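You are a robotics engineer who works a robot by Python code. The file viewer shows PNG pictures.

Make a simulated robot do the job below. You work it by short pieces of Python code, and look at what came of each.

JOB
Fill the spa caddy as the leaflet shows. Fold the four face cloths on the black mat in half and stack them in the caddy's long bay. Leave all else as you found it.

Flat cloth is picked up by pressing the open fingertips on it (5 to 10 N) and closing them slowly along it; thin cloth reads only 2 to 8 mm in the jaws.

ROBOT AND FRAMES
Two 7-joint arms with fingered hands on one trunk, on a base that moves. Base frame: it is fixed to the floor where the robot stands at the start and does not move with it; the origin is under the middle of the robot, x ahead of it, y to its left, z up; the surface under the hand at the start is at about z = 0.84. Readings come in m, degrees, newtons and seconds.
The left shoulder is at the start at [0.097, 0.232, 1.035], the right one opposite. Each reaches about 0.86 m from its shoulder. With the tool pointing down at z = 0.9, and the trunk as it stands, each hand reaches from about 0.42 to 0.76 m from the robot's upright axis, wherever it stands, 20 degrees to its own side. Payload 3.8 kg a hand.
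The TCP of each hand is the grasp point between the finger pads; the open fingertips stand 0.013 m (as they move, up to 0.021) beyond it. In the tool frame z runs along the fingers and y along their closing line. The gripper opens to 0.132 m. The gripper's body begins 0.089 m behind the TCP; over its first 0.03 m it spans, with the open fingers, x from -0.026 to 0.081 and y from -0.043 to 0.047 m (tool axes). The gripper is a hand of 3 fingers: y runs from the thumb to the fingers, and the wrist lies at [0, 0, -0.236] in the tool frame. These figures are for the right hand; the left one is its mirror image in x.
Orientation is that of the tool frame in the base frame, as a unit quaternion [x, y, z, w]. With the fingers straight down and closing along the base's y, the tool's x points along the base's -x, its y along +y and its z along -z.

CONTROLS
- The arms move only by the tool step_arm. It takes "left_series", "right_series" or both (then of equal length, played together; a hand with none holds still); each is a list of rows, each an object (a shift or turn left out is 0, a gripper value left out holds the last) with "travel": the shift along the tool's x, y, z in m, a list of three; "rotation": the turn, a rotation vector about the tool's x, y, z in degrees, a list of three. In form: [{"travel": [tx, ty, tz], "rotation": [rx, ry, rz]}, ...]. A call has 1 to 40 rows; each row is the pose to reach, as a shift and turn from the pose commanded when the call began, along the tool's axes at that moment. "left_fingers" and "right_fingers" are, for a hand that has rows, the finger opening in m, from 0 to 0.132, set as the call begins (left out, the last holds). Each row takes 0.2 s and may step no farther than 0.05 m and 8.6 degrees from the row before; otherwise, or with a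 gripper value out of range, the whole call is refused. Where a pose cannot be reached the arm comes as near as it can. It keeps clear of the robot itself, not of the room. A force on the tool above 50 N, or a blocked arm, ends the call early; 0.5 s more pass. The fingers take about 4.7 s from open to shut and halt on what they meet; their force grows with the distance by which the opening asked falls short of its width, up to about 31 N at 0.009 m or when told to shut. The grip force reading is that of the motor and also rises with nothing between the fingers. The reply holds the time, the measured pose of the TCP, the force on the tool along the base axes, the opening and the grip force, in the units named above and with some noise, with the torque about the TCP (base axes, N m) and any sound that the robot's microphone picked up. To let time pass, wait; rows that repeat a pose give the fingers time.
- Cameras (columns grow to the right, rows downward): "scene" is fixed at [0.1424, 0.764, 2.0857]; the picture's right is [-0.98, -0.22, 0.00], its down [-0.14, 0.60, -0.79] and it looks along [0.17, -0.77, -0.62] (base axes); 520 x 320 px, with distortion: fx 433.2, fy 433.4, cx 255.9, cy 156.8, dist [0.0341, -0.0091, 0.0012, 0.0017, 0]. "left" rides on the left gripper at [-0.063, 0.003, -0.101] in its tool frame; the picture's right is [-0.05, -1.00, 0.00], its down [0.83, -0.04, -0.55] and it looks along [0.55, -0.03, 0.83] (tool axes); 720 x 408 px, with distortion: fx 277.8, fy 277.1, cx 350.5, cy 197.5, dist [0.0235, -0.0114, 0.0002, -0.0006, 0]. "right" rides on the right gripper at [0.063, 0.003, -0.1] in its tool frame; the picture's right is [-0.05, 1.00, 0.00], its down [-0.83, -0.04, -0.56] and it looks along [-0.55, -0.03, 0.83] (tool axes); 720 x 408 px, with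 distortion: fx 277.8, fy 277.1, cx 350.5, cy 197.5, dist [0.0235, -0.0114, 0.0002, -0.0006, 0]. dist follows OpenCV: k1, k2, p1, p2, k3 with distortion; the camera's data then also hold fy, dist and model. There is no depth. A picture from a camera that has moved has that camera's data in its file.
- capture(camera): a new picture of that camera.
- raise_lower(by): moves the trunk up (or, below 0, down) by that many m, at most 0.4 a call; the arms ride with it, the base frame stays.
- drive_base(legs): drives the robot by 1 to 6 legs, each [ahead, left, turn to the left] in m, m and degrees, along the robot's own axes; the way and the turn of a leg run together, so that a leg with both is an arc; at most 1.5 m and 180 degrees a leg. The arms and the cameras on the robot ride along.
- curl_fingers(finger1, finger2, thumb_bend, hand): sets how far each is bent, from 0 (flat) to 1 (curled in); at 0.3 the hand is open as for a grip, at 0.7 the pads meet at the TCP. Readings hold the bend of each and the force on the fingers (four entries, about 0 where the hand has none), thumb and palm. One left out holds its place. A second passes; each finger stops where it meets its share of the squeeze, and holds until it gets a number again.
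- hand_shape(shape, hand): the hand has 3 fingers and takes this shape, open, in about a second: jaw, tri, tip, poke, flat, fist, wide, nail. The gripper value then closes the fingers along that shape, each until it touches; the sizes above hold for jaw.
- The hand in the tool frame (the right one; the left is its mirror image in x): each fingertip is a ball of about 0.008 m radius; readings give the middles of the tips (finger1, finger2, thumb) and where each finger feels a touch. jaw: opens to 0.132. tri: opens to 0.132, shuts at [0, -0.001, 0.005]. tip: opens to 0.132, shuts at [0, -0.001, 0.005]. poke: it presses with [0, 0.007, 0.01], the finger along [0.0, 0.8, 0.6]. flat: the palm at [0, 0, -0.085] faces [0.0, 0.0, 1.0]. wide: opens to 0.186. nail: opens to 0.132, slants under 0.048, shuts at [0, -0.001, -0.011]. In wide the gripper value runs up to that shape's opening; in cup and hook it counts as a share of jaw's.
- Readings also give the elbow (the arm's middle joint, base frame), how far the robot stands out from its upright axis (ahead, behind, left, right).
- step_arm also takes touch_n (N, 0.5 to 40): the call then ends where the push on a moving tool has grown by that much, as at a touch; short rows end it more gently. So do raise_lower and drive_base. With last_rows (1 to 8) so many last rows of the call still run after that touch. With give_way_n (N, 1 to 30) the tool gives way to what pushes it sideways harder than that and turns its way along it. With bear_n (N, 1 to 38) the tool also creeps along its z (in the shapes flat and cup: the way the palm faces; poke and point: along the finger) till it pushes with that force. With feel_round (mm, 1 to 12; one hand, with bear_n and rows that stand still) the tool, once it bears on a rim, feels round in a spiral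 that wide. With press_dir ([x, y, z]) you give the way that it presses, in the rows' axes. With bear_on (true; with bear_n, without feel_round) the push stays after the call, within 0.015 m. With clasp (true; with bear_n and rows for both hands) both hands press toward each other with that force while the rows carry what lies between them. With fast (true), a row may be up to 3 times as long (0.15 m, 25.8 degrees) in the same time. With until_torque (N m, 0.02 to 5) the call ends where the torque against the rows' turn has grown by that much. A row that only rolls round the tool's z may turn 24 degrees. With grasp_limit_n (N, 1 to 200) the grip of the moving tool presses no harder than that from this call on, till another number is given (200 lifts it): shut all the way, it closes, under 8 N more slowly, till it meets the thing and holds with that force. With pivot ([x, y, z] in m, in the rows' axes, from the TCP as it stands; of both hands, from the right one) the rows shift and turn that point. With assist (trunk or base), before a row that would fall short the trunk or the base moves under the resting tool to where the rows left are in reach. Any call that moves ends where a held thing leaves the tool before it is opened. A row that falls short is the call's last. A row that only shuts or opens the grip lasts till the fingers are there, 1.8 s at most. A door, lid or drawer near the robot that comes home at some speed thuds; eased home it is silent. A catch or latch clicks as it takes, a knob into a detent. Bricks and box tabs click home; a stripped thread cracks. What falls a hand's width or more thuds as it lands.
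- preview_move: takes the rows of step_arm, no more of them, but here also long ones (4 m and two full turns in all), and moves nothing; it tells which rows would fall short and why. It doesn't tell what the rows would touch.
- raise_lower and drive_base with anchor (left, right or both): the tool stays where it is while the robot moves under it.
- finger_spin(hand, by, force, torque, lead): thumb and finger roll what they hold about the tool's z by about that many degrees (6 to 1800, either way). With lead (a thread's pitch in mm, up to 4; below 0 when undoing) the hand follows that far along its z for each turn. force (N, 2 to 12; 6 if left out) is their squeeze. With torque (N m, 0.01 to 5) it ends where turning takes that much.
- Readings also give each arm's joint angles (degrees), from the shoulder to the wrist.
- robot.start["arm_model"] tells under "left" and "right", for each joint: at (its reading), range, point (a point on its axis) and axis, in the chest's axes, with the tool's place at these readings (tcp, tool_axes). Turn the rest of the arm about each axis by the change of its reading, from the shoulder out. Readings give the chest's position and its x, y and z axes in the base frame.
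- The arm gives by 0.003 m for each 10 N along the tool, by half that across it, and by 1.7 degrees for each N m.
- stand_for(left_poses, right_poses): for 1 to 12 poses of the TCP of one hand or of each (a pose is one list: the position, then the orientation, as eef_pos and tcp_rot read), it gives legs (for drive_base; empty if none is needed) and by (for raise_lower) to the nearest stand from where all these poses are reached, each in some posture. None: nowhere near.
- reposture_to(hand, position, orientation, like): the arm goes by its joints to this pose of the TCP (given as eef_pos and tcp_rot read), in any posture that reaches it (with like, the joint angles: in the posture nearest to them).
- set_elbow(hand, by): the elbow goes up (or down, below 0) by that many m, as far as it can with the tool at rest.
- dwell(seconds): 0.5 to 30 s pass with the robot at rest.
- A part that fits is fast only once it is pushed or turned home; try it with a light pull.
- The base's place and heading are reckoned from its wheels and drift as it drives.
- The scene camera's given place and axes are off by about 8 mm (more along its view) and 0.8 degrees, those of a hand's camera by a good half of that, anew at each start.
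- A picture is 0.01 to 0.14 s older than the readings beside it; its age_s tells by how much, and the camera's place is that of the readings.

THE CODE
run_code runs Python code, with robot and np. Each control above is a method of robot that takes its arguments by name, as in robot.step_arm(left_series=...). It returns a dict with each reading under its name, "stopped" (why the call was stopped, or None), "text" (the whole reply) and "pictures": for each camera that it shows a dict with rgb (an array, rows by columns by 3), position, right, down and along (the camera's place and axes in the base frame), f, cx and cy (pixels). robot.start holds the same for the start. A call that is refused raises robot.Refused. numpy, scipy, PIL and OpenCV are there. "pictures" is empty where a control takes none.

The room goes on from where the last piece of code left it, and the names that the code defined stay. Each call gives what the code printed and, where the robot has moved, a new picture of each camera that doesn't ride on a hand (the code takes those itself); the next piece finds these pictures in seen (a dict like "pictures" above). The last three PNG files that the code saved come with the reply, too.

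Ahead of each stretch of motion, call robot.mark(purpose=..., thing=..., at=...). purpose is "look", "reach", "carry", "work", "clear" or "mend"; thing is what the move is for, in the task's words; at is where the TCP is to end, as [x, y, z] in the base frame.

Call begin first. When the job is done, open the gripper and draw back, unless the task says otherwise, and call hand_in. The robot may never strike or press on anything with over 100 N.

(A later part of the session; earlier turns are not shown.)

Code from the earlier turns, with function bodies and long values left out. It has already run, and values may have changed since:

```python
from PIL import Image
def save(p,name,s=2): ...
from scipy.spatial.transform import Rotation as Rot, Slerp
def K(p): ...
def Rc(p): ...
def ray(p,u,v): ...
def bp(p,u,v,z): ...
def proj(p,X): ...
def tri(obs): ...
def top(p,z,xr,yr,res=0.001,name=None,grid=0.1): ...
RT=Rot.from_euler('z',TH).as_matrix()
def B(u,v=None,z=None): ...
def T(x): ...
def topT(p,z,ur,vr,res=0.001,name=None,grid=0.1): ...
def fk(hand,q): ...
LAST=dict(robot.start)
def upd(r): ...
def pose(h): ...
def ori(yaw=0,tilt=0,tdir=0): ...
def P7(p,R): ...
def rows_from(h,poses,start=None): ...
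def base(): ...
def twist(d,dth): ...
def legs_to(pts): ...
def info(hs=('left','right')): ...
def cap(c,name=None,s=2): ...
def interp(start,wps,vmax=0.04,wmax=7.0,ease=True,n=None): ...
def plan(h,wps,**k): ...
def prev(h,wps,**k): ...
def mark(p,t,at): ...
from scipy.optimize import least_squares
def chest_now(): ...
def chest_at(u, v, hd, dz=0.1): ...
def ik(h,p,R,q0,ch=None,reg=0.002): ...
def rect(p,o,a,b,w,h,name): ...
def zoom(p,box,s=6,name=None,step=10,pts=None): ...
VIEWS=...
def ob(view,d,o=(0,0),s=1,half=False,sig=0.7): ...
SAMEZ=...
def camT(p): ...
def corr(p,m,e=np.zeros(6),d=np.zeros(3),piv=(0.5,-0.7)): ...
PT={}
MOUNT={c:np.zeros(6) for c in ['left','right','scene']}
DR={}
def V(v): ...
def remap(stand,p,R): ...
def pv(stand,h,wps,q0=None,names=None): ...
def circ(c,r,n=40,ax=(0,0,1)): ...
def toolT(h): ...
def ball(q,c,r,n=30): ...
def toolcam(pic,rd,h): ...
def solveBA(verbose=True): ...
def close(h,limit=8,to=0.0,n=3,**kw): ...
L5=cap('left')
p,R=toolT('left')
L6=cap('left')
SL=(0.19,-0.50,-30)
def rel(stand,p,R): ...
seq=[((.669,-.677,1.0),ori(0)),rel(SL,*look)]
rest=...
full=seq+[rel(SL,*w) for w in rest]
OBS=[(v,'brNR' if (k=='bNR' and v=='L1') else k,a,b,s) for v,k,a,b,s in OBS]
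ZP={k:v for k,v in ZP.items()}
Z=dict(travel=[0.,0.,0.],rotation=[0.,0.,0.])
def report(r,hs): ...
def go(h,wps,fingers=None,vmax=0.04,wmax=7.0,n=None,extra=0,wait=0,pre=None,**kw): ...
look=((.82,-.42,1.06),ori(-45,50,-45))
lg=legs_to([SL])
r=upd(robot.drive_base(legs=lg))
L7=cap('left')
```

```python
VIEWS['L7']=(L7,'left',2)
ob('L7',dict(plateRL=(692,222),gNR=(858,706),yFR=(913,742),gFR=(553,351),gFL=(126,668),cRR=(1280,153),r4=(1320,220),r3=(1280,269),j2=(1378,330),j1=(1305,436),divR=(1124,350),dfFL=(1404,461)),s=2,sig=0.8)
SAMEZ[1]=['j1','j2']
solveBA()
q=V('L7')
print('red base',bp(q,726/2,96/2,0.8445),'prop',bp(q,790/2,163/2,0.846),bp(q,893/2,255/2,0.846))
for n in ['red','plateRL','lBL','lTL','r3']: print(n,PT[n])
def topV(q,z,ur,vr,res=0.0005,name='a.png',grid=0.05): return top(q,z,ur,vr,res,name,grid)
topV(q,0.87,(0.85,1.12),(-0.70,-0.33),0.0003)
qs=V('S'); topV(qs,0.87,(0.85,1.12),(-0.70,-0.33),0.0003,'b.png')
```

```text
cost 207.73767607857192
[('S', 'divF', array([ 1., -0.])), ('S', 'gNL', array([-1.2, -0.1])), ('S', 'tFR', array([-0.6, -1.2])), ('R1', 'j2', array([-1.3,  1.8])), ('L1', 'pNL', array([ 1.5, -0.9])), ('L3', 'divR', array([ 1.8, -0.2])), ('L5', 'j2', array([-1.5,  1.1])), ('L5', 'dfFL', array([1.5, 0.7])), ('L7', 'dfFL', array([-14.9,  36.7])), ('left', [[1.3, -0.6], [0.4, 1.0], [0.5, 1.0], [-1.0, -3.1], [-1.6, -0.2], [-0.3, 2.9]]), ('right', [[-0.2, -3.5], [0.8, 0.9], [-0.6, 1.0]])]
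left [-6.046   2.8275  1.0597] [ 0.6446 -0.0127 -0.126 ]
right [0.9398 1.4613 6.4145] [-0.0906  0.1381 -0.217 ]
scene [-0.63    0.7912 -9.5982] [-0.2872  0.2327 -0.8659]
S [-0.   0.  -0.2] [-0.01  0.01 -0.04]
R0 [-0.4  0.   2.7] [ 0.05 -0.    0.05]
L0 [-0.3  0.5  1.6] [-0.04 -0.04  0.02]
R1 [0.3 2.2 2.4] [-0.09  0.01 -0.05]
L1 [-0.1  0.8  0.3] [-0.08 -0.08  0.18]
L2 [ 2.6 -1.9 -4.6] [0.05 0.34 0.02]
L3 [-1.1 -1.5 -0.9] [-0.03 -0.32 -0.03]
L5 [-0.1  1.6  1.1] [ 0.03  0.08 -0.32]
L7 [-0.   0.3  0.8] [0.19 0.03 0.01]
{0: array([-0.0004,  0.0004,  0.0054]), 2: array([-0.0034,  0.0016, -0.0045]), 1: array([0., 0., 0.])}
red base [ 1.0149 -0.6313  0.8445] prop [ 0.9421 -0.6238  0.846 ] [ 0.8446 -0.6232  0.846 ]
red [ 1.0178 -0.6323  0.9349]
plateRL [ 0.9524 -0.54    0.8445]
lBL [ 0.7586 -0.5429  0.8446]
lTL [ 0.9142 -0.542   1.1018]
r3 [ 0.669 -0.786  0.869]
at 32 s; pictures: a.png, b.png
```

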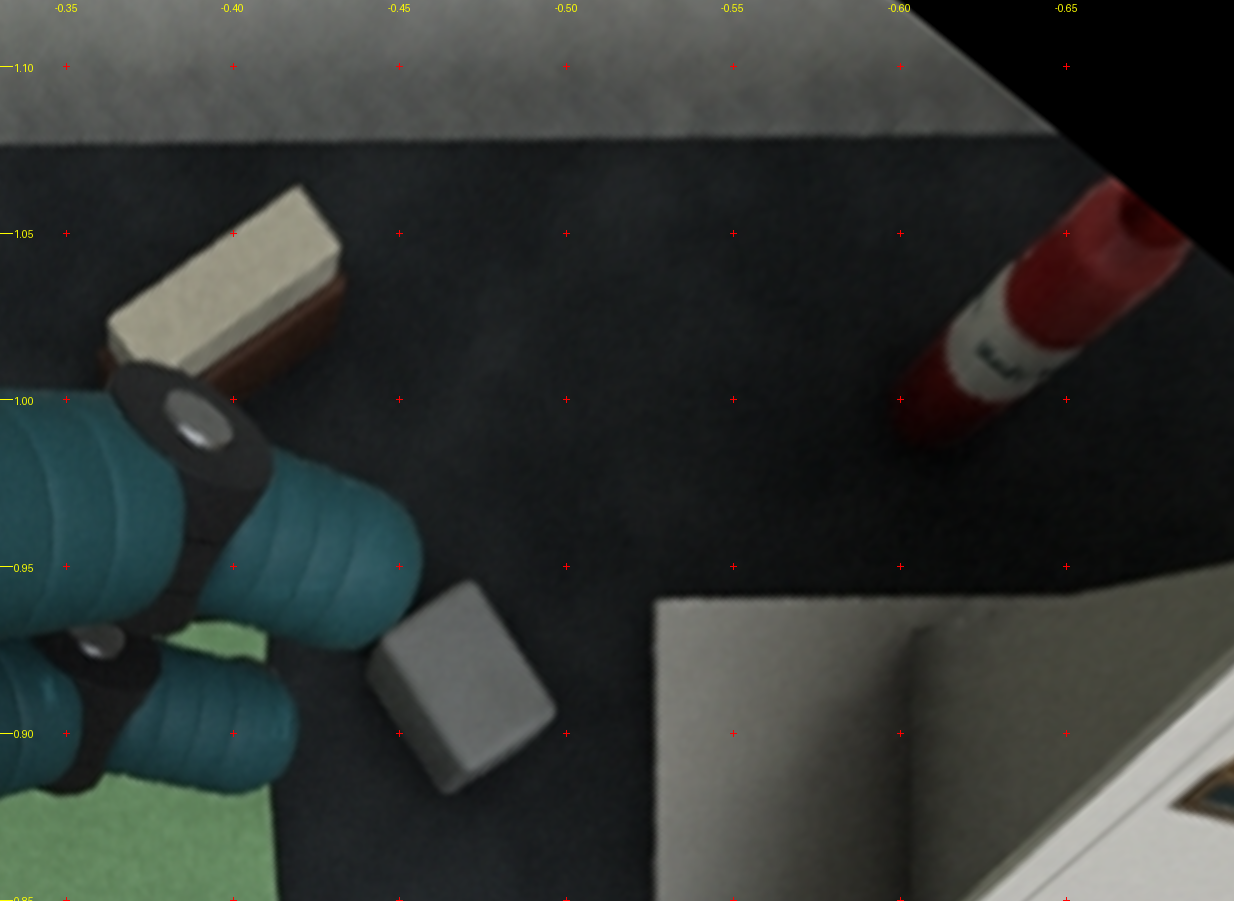

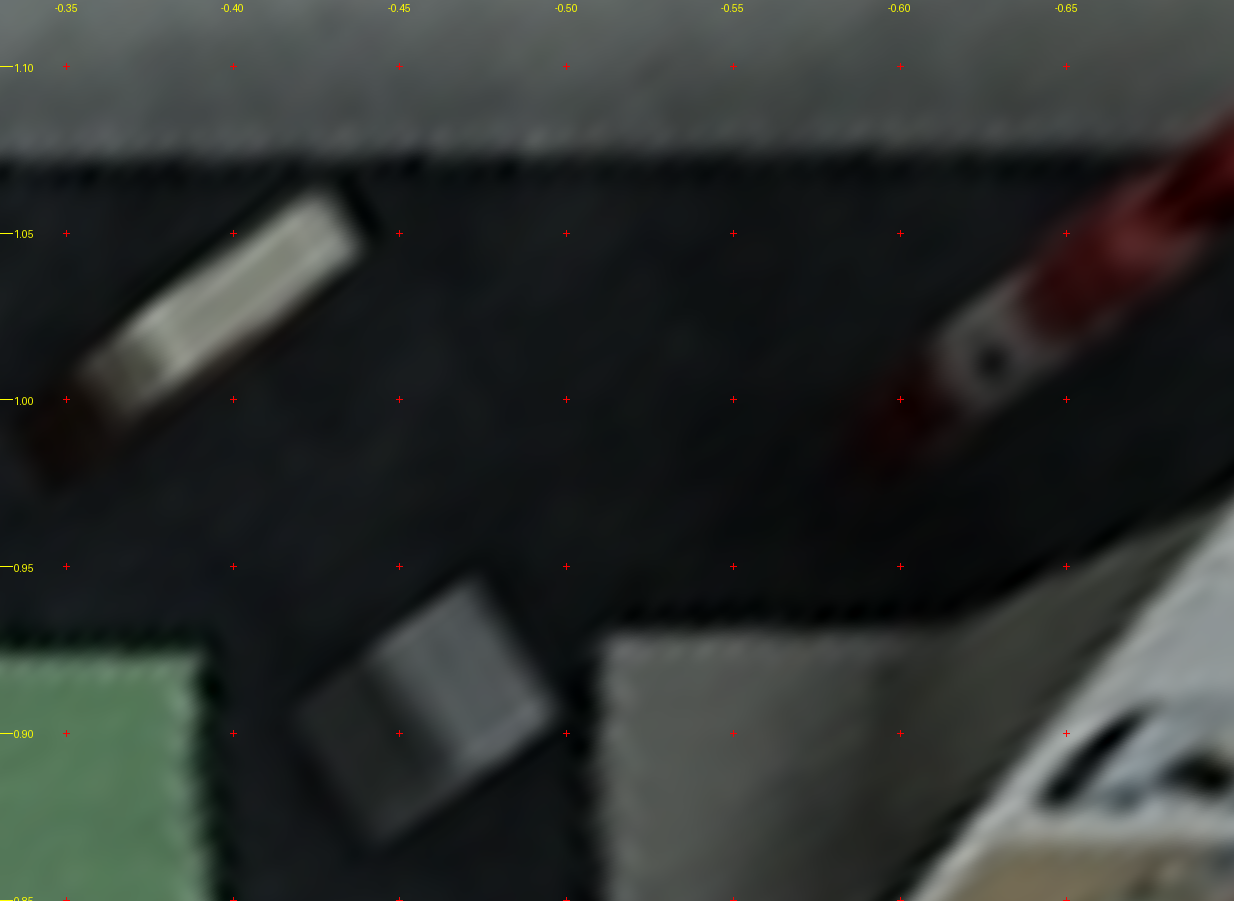

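```python
OBS=[(v,'dfFR' if (k=='dfFL' and v=='L7') else k,a,b,s) for v,k,a,b,s in OBS]
solveBA(False); print(DR)
q=V('L7')
for uv in [(800,150),(840,103),(888,45)]:
    d=ray(q,uv[0]/2,uv[1]/2); print(q['position']+d*(-0.6235-q['position'][1])/d[1])
STAND=2
def told(x,s=None):
    d=DR.get(STAND if s is None else s,np.zeros(3)); pv_=np.array([0.5,-0.7,0])
    return Rot.from_euler('z',-d[2]).as_matrix()@(np.array(x,float)-pv_-[d[0],d[1],0])+pv_
g=told([1.0165,-.632,.891]); Rg=ori(-60,50,-60); zt=T(Rg[:,2]); print(g,zt)
mark('reach','red bottle',g)
go('left',[((.975,-.485,.995),ori(-58,50,-58)),(g-0.065*zt,Rg)],fingers=0.046,vmax=0.03)
print(T(LAST['left_elbow']))
L8=cap('left'); zoom(L8,(0,0,720,408),2,'left.png')
q=corr(L8,MOUNT['left'])
pts=np.vstack([circ([g[0],g[1],z],r) for z,r in [(0.9345,0.0105),(0.904,0.015),(0.8445,0.015)]])
zoom(L8,(270,0,450,240),5,'a.png',pts=proj(q,pts))
```

```text
{0: array([-0.0005, -0.0007,  0.007 ]), 1: array([0., 0., 0.]), 2: array([-0.0011, -0.0002, -0.0012])}
[ 0.9375 -0.6235  0.8614]
[ 0.9213 -0.6235  0.9134]
[ 0.9074 -0.6235  0.9598]
[ 1.0175 -0.6312  0.891 ] [ 0.383  -0.6634 -0.6428]
t 34.9 baseT [ 0.1832 -0.4927] -30.0 stopped None
left T [ 0.9925 -0.5883  0.9332] z [ 0.38 -0.66 -0.64] y [ 0.86  0.5  -0.  ] gap 0.0454 gf 0.0 F [-0.2, 0.1, 0.2] q [86.6, 70.4, -66.2, 67.8, -72.3, 36.1, -111.9]
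[ 0.6785 -0.2349  1.115 ]
at 35 s; pictures: scene, left.png, a.png
```

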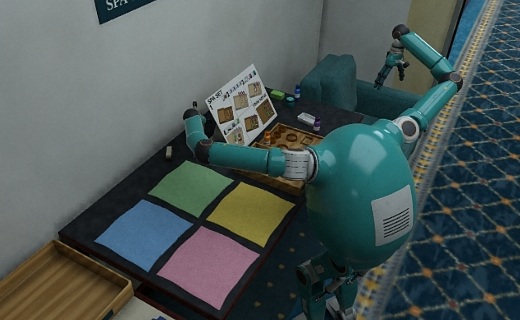

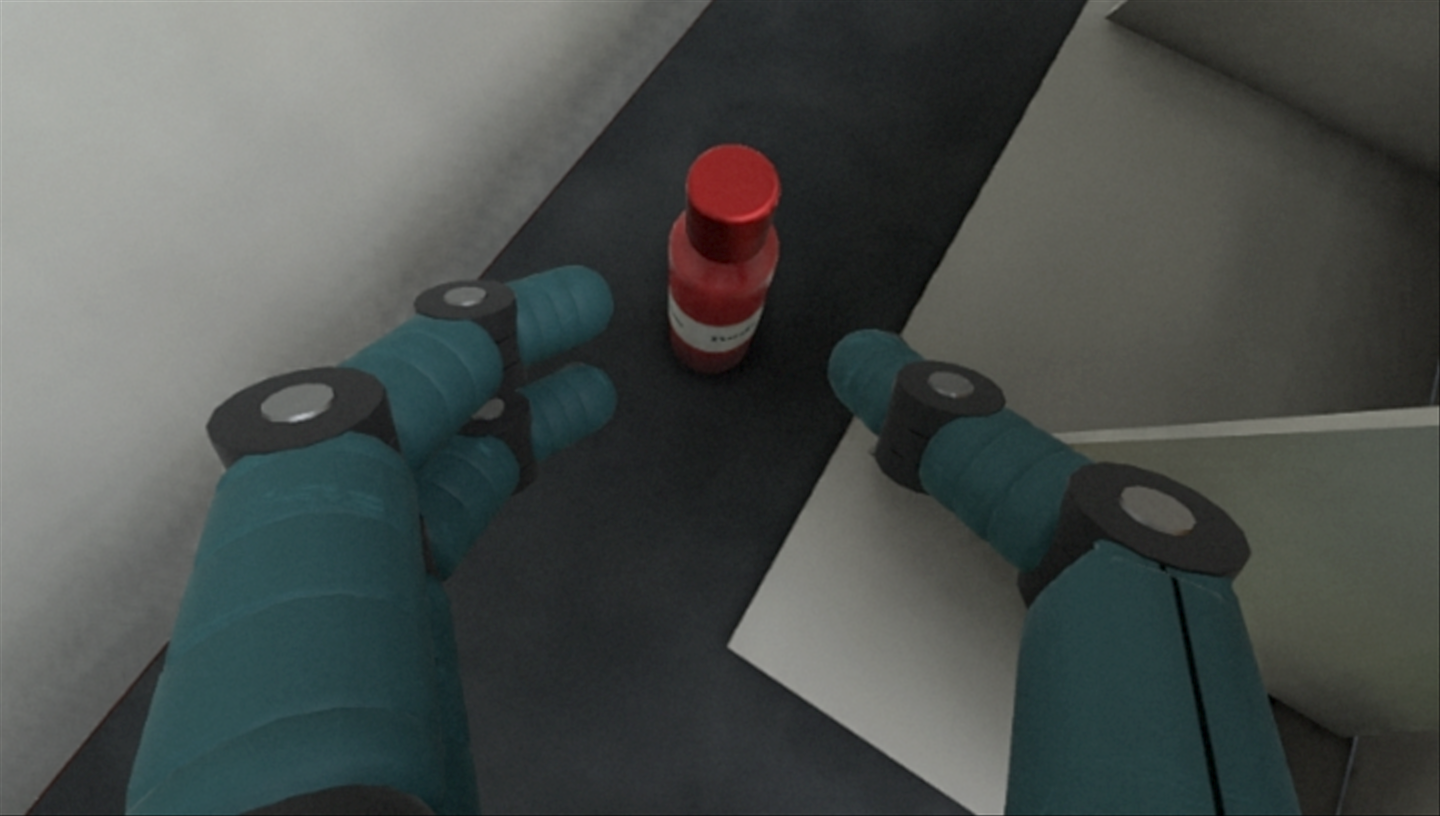

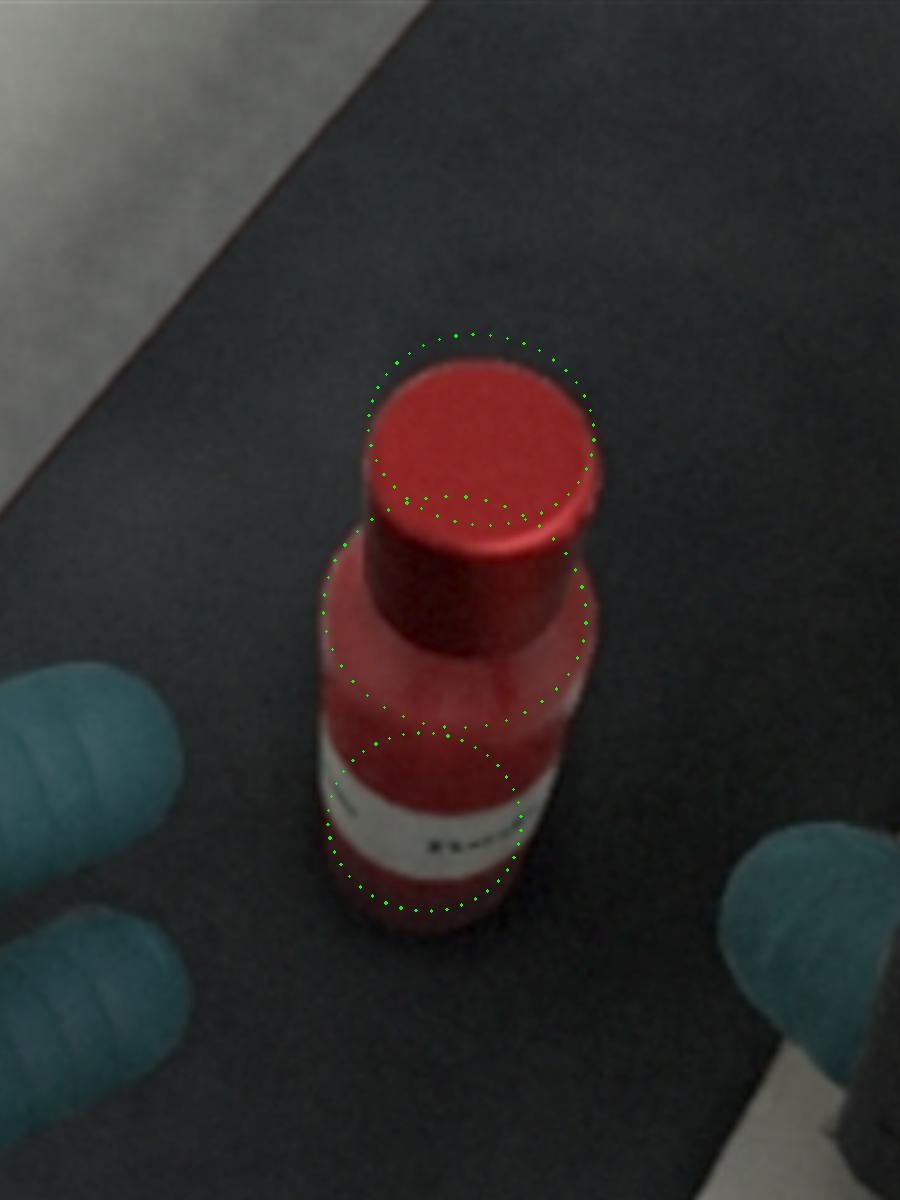

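```python
a=bp(q,366.4,91.6,0.9345); print(a, bp(q,270+428/5,(932-92)/5,0.8445))
yt=T(Rg[:,1]); g=np.array([a[0],a[1],0.891])-0.0005*yt
go('left',[(g,Rg)],vmax=0.016,fingers=0.042)
L9a=cap('left')
close('left',8,n=1); print(LAST.get('left_touch'))
GR=toolT('left')
L9=cap('left')
Image.fromarray(np.hstack([np.array(zoom(L9a,(270,0,470,320),4)),np.array(zoom(L9,(270,0,470,320),4))])).save('a.png')
```

```text
[ 1.0157 -0.6284  0.9345] [ 1.0153 -0.6287  0.8445]
t 36.4 baseT [ 0.1832 -0.4927] -30.0 stopped None
left T [ 1.0146 -0.6283  0.8905] z [ 0.38 -0.67 -0.64] y [ 0.87  0.49 -0.  ] gap 0.0422 gf 0.0 F [-0.1, 0.4, -0.1] q [86.3, 57.9, -64.2, 51.4, -70.1, 36.9, -121.6]
t 38.1 baseT [ 0.1832 -0.4927] -30.0 stopped None
left T [ 1.0147 -0.6278  0.8909] z [ 0.38 -0.67 -0.64] y [ 0.87  0.49 -0.  ] gap 0.0235 gf 6.0 F [-0.3, 0.5, 0.5] q [86.3, 58.0, -64.3, 51.6, -70.1, 36.8, -121.5]
   tips [[-0.0122, 0.0175, 0.0046], [0.0118, 0.0207, 0.0042], [0.0005, -0.0209, 0.0043]] [2.0, 3.0, 0.0, 0.0, 4.9, 0.0]
[[-0.0089, 0.0125, 0.0025], [0.0108, 0.0145, 0.0061], [0.0007, -0.0144, 0.0034]]
at 38 s; pictures: scene, a.png
```

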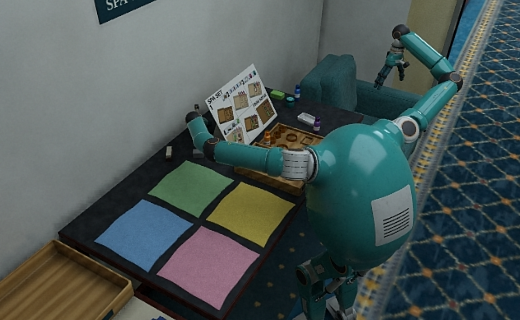

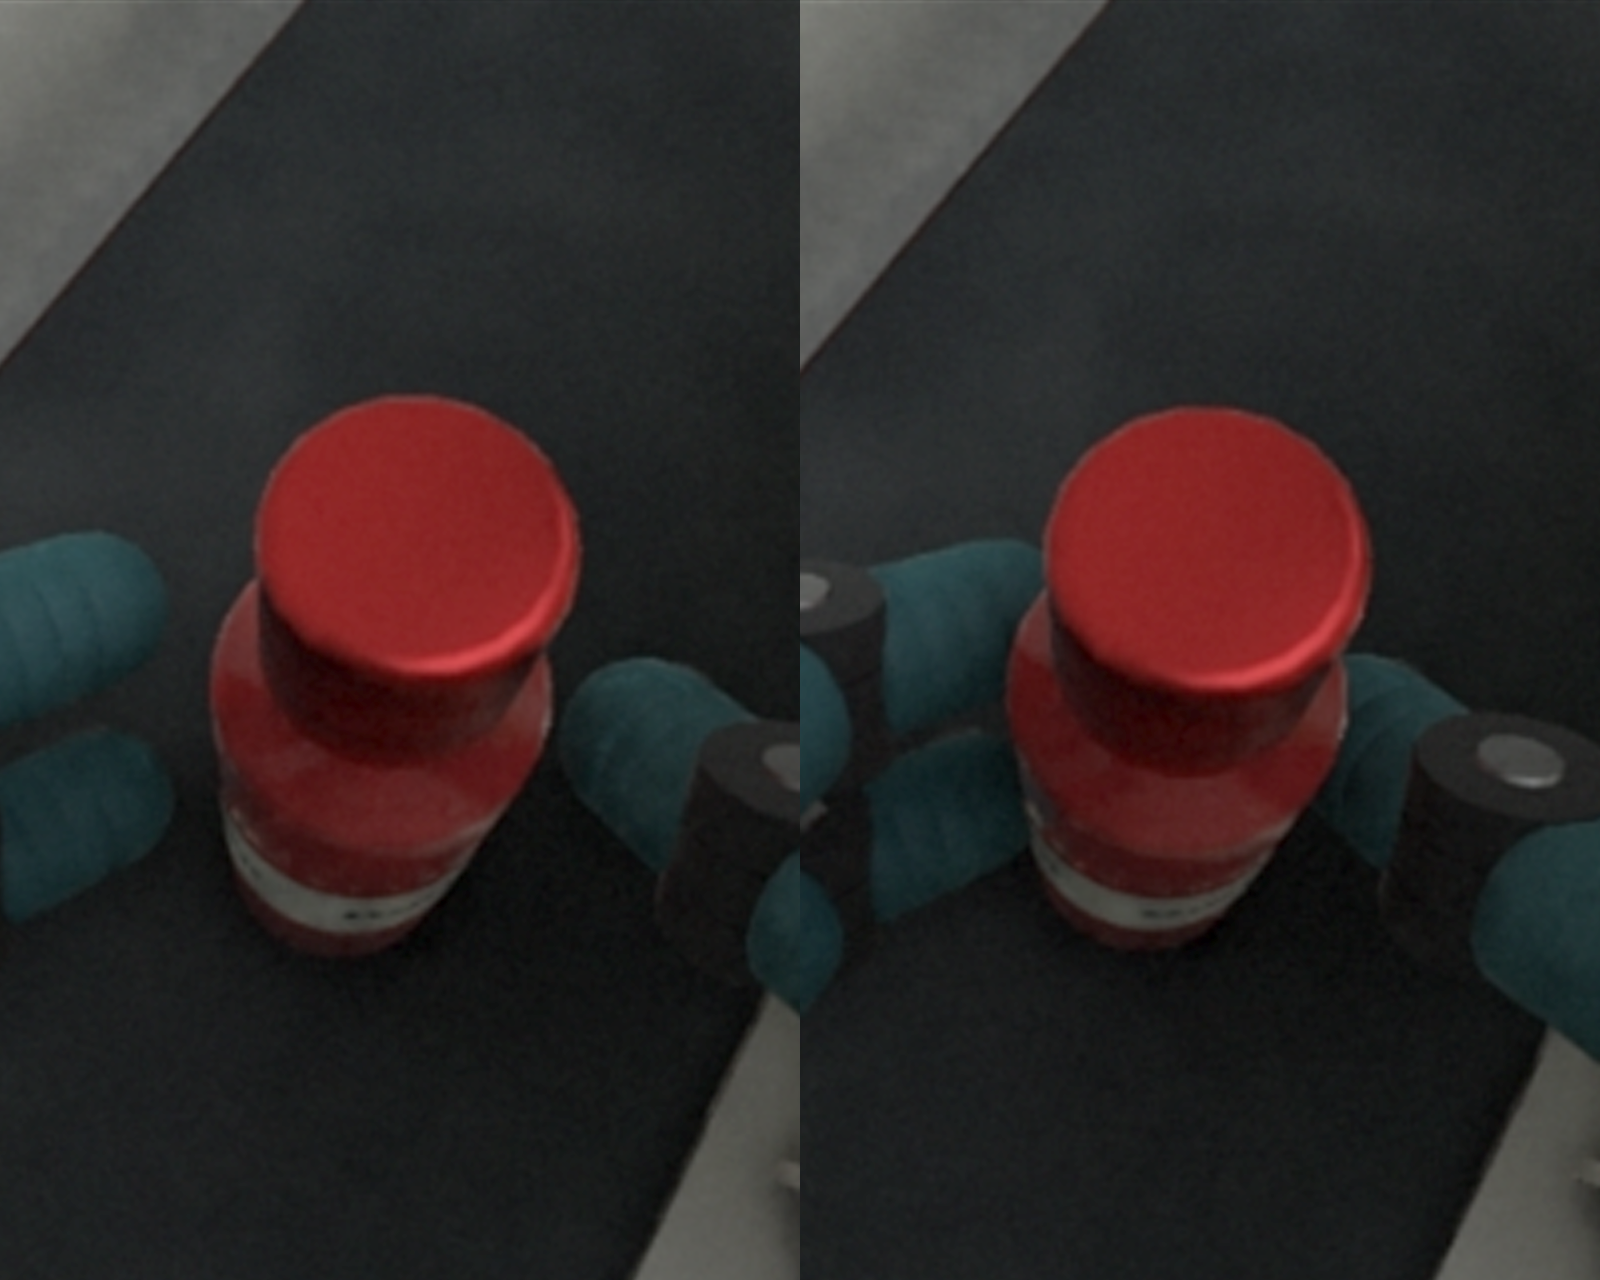

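```python
t3=told(PT['r3'])
W=[((1.0,-.575,.935),ori(-60,50,-60)),((.965,-.47,.985),ori(-58,50,-58)),((.80,-.45,1.015),ori(-45,50,-45)),((.70,-.56,1.02),ori(-35,50,-35)),((.67,-.77,1.01),ori(-28,50,-28)),((t3[0],t3[1],.97),ori(-28,50,-28)),((t3[0],t3[1],.922),ori(-28,50,-28))]
mark('carry','red bottle',(t3[0],t3[1],.90))
go('left',W,pre=[((1.013,-.622,.908),Rg)],vmax=0.032)
print(T(LAST['left_elbow']),LAST.get('left_touch'))
L10=cap('left'); zoom(L10,(0,0,720,408),2,'left.png')
q=corr(L10,MOUNT['left']); p,R=toolT('left')
off=GR[1].T@(np.array([a[0],a[1],0.8445])-GR[0]); bot=p+R@off; print(bot)
pts=np.vstack([circ(told(PT[n]),r) for n in ['r2','r3','r4'] for r in (0.0195,)]+[circ(bot,0.015)])
zoom(L10,(240,90,480,290),6,'a.png',pts=proj(q,pts))
```

```text
Traceback (most recent call last):
  File "code27", line 5, in <module>
    go('left',W,pre=[((1.013,-.622,.908),Rg)],vmax=0.032)
    ~~^^^^^^^^^^^^^^^^^^^^^^^^^^^^^^^^^^^^^^^^^^^^^^^^^^^
  File "code23", line 15, in go
    if 'would fall short' in t and not kw.pop('force',False): raise RuntimeError(t)
                                                              ^^^^^^^^^^^^^^^^^^^^^
RuntimeError: left hand would fall short: row 19 (row 19: joint 4, 6 at its end (1 is at the shoulder); short by 0.011 m and 1.0 degrees; another posture of the arm reaches the last pose; with assist the robot looks for a place from which the rows are in reach)
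left fingertips at the last pose, as now bent (base frame): [[0.44, -0.941, 0.927], [0.431, -0.928, 0.908], [0.406, -0.963, 0.918]]
at 38 s; pictures: scene
```

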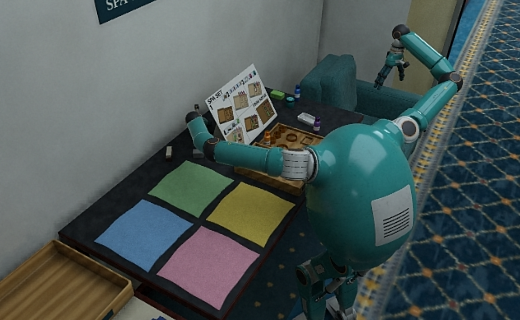

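```python
def trial(h,W,pre=None,**k):
    s0=pose(h); s=s0; poses=[]
    if pre: poses=interp(s,[(B(p),R) for p,R in pre],vmax=0.018); s=poses[-1]
    poses+=interp(s,[(B(p),R) for p,R in W],**k)
    return robot.preview_move(**{h+'_series':rows_from(h,poses,s0)[:40]})['text'].split('\n')[0]
ok=None
for azf,azm in [(-30,-55),(-35,-60),(-40,-65)]:
    W=[((1.0,-.575,.935),ori(-60,50,-60)),((.965,-.47,.985),ori(-60,50,-60)),((.81,-.46,1.015),ori(azm,50,azm)),((.755,-.58,1.015),ori(azm,50,azm)),((.69,-.76,1.005),ori(azf-5,50,azf-5)),((t3[0],t3[1],.97),ori(azf,50,azf)),((t3[0],t3[1],.922),ori(azf,50,azf))]
    t=trial('left',W+[((t3[0],t3[1],.9),ori(azf,50,azf))],pre=[((1.013,-.622,.908),Rg)],vmax=0.032); print(azf,t)
    if 'short' not in t: ok=W; break
if ok:
    go('left',W,pre=[((1.013,-.622,.908),Rg)],vmax=0.032)
    print(T(LAST['left_elbow']),LAST.get('left_touch'))
    L10=cap('left'); zoom(L10,(0,0,720,408),2,'left.png')
    q=corr(L10,MOUNT['left']); p,R=toolT('left')
    off=GR[1].T@(np.array([a[0],a[1],0.8445])-GR[0]); bot=p+R@off; print(bot)
    pts=np.vstack([circ(told(PT[n]),r) for n in ['r2','r3','r4'] for r in (0.0195,)]+[circ(bot,0.015)])
    zoom(L10,(240,90,480,290),6,'a.png',pts=proj(q,pts))
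```

```text
-30 every row is in reach
t 44.5 baseT [ 0.1832 -0.4927] -30.0 stopped None
left T [ 0.6721 -0.7868  0.9204] z [ 0.67 -0.38 -0.64] y [0.5  0.87 0.  ] gap 0.0229 gf 8.1 F [-0.3, -0.1, -0.8] q [96.9, 34.1, -73.2, 110.1, -149.7, 94.8, 3.4]
[ 0.666  -0.4381  1.075 ] [[-0.0092, 0.0116, 0.0029], [0.0112, 0.0148, 0.0058], [0.0009, -0.0144, 0.0025]]
[ 0.6736 -0.7866  0.874 ]
at 44 s; pictures: scene, left.png, a.png
```

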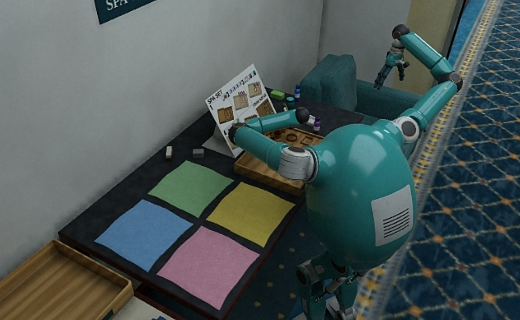

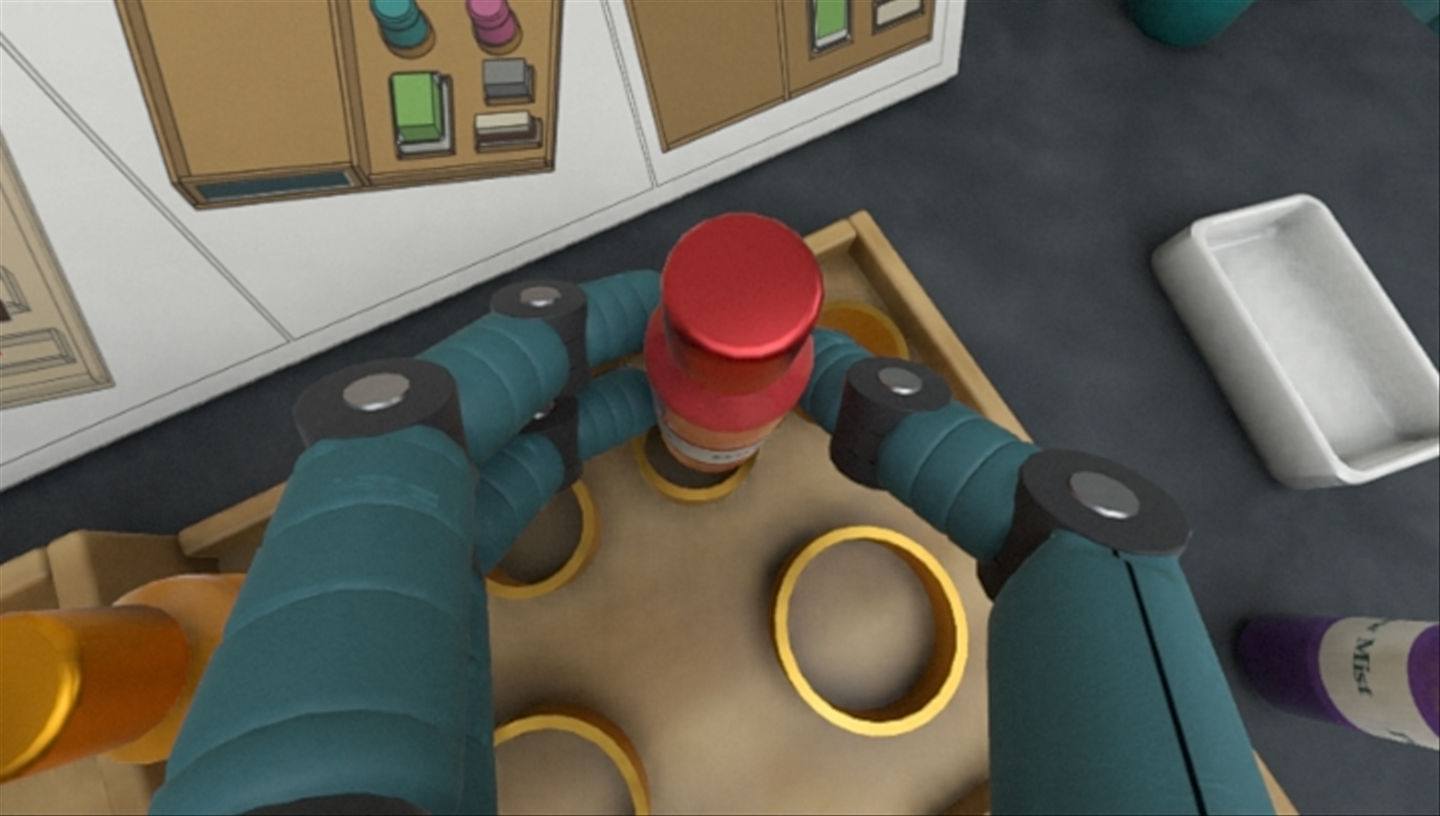

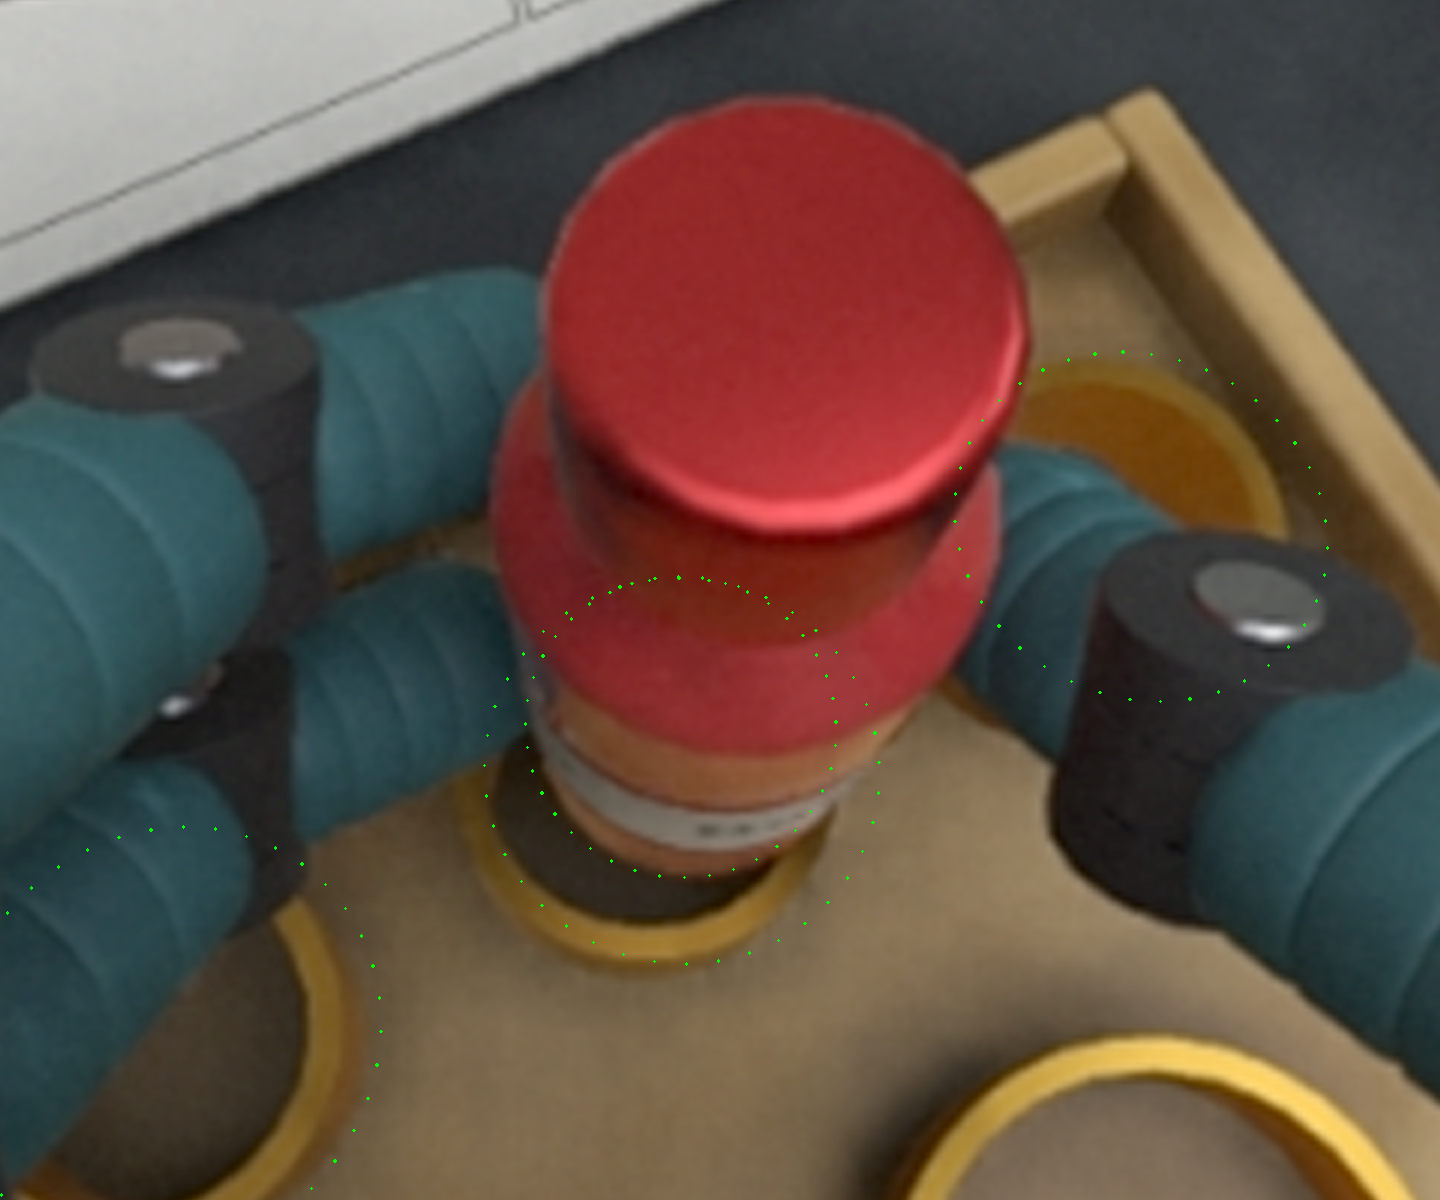

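```python
def local_fit(pic,cam,d,o=(0,0),s=1,s2=None):
    """rigid (du,dv,dz,yaw) that maps model points to where this picture sees them, in the told frame"""
    q=corr(pic,MOUNT[cam]); names=list(d); uv=np.array([[o[0]+d[n][0]/s,o[1]+d[n][1]/s] for n in names]); X=np.array([PT[n] for n in names]); c=X.mean(0)
    def mp(x,Y): return (Rot.from_euler('z',x[3]).as_matrix()@(np.atleast_2d(Y)-c).T).T+c+x[:3]
    r=least_squares(lambda x:np.concatenate([(proj(q,mp(x,X))-uv).ravel(),x/[.02,.02,.005,.02]*0.7]),np.zeros(4),x_scale=.001)
    print('shift mm',(r.x[:3]*1000).round(1),'yaw',round(np.degrees(r.x[3]),2),'res',r.fun[:-4].round(1))
    return lambda Y: mp(r.x,Y)[0]
f=local_fit(L10,'left',dict(j2=(871,631),cRR=(863,209),r3=((240+647/6)*2,(90+778/6)*2),lBR=(959,73)),s=2)
r3=f(PT['r3']); print(r3,bp(q,240+647/6,90+778/6,r3[2]),bp(q,240+695/6,90+727/6,0.874),bot)
pts=np.vstack([circ(f(PT[n]),r) for n in ['r2','r3','r4'] for r in (0.0195,0.016)]+[circ(f(PT['j2']),0.027)])
zoom(L10,(240,90,480,290),6,'a.png',pts=proj(q,pts))
```

```text
shift mm [1.6 5.2 2.1] yaw 0.46 res [-0.1 -0.8  1.5  0.9 -0.8  0.6 -0.4 -0.8]
[ 0.6707 -0.7809  0.8713] [ 0.6708 -0.7815  0.8713] [ 0.6726 -0.7876  0.874 ] [ 0.6736 -0.7866  0.874 ]
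at 44 s; pictures: a.png
```

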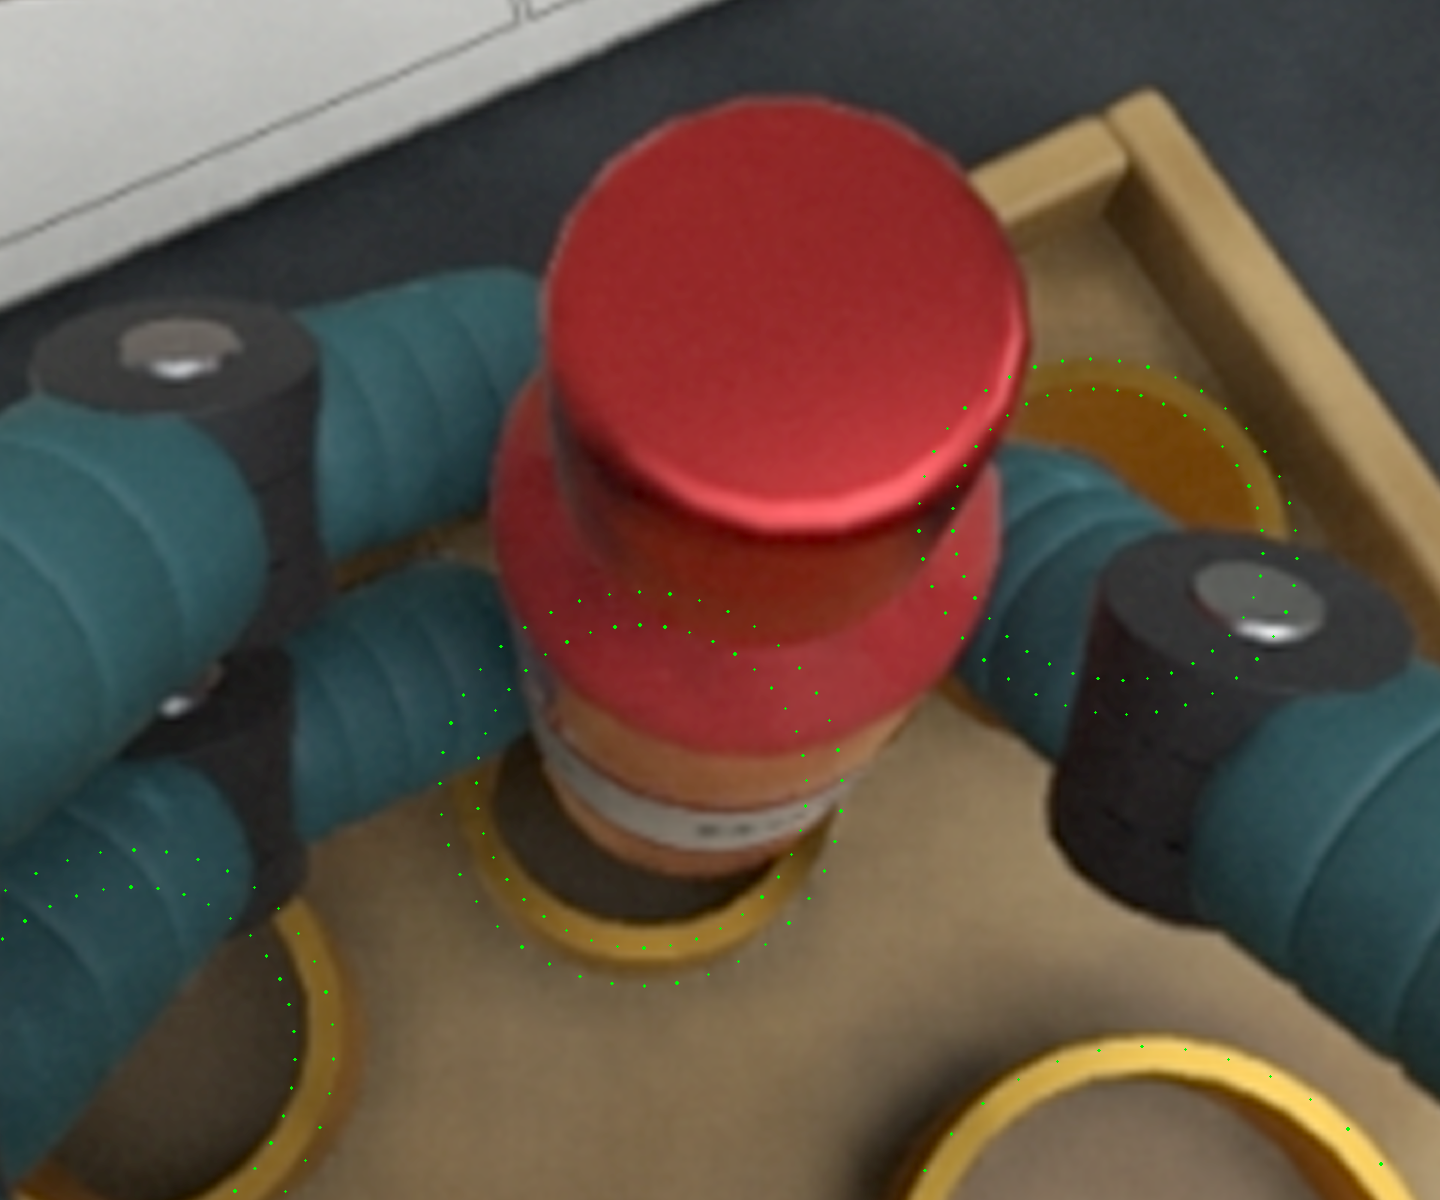

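```python
def rim_fit(pic,cam,pts,o,s,zsig=0.005):
    q=corr(pic,MOUNT[cam])
    def res(x):
        r=[]
        for n,rad,L in pts:
            c=PT[n]+x[:3]
            for a_,b_ in L: r.append((np.linalg.norm((bp(q,o[0]+a_/s,o[1]+b_/s,c[2])-c)[:2])-rad-(x[3] if rad<0.018 else x[4]))*1000)
        return np.array(r+[0.4*x[2]/zsig,0.4*x[3]/0.001,0.4*x[4]/0.001])
    r=least_squares(res,np.zeros(5),x_scale=.001); print('shift',(r.x*1000).round(1),'res',r.fun.round(1)); return r.x[:3]
sh=rim_fit(L10,'left',[('r3',0.0195,[(462,800),(490,880),(560,945),(645,963),(740,937),(805,870)]),('r3',0.0165,[(495,800),(530,872),(645,923),(740,895)]),('r2',0.0195,[(300,900),(347,1030),(320,1120),(245,1195)]),('r2',0.0165,[(275,925),(308,1030),(280,1120),(200,1190)]),('r4',0.0195,[(1085,358),(1200,395),(1270,480),(1288,535)]),('r4',0.0165,[(1085,385),(1190,420),(1255,520)])],(240,90),6)
r3=PT['r3']+sh; print(r3)
for z in (0.874,): print(bp(q,240+695/6,90+727/6,z))
```

```text
shift [ 3.   3.2 -1.6 -0.7 -0.4] res [-0.4  0.1  0.6  0.4  0.1 -0.5 -0.3 -0.  -0.1 -0.1 -0.2  0.4  0.1 -0.8 -0.1  0.1  0.1 -0.1  0.2 -0.1 -0.3  0.3  0.2 -0.   0.2 -0.1 -0.3 -0.1]
[ 0.6726 -0.7827  0.8676]
[ 0.6726 -0.7876  0.874 ]
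at 44 s; pictures: none, as the robot has not moved
```

```python
p,R=toolT('left'); Rb=RT@R
go('left',[((.6719,-.7822,.9185),Rb),((.6719,-.7822,.894),Rb)],vmax=0.004,touch_n=3)
L11=cap('left'); zoom(L11,(240,90,480,290),6,'a.png')
```

```text
t 46.8 baseT [ 0.1832 -0.4927] -30.0 stopped stopped in row 9 (left hand): the force on the tool changed by as much as was asked; the commanded pose now lies on the row's line, as far along as the tool got
left T [ 0.6721 -0.7828  0.8993] z [ 0.67 -0.38 -0.64] y [0.5  0.87 0.01] gap 0.0229 gf 7.8 F [0.2, -0.1, 1.1] q [94.9, 34.1, -74.9, 110.1, -152.1, 93.7, 4.4]
at 47 s; pictures: scene, a.png
```

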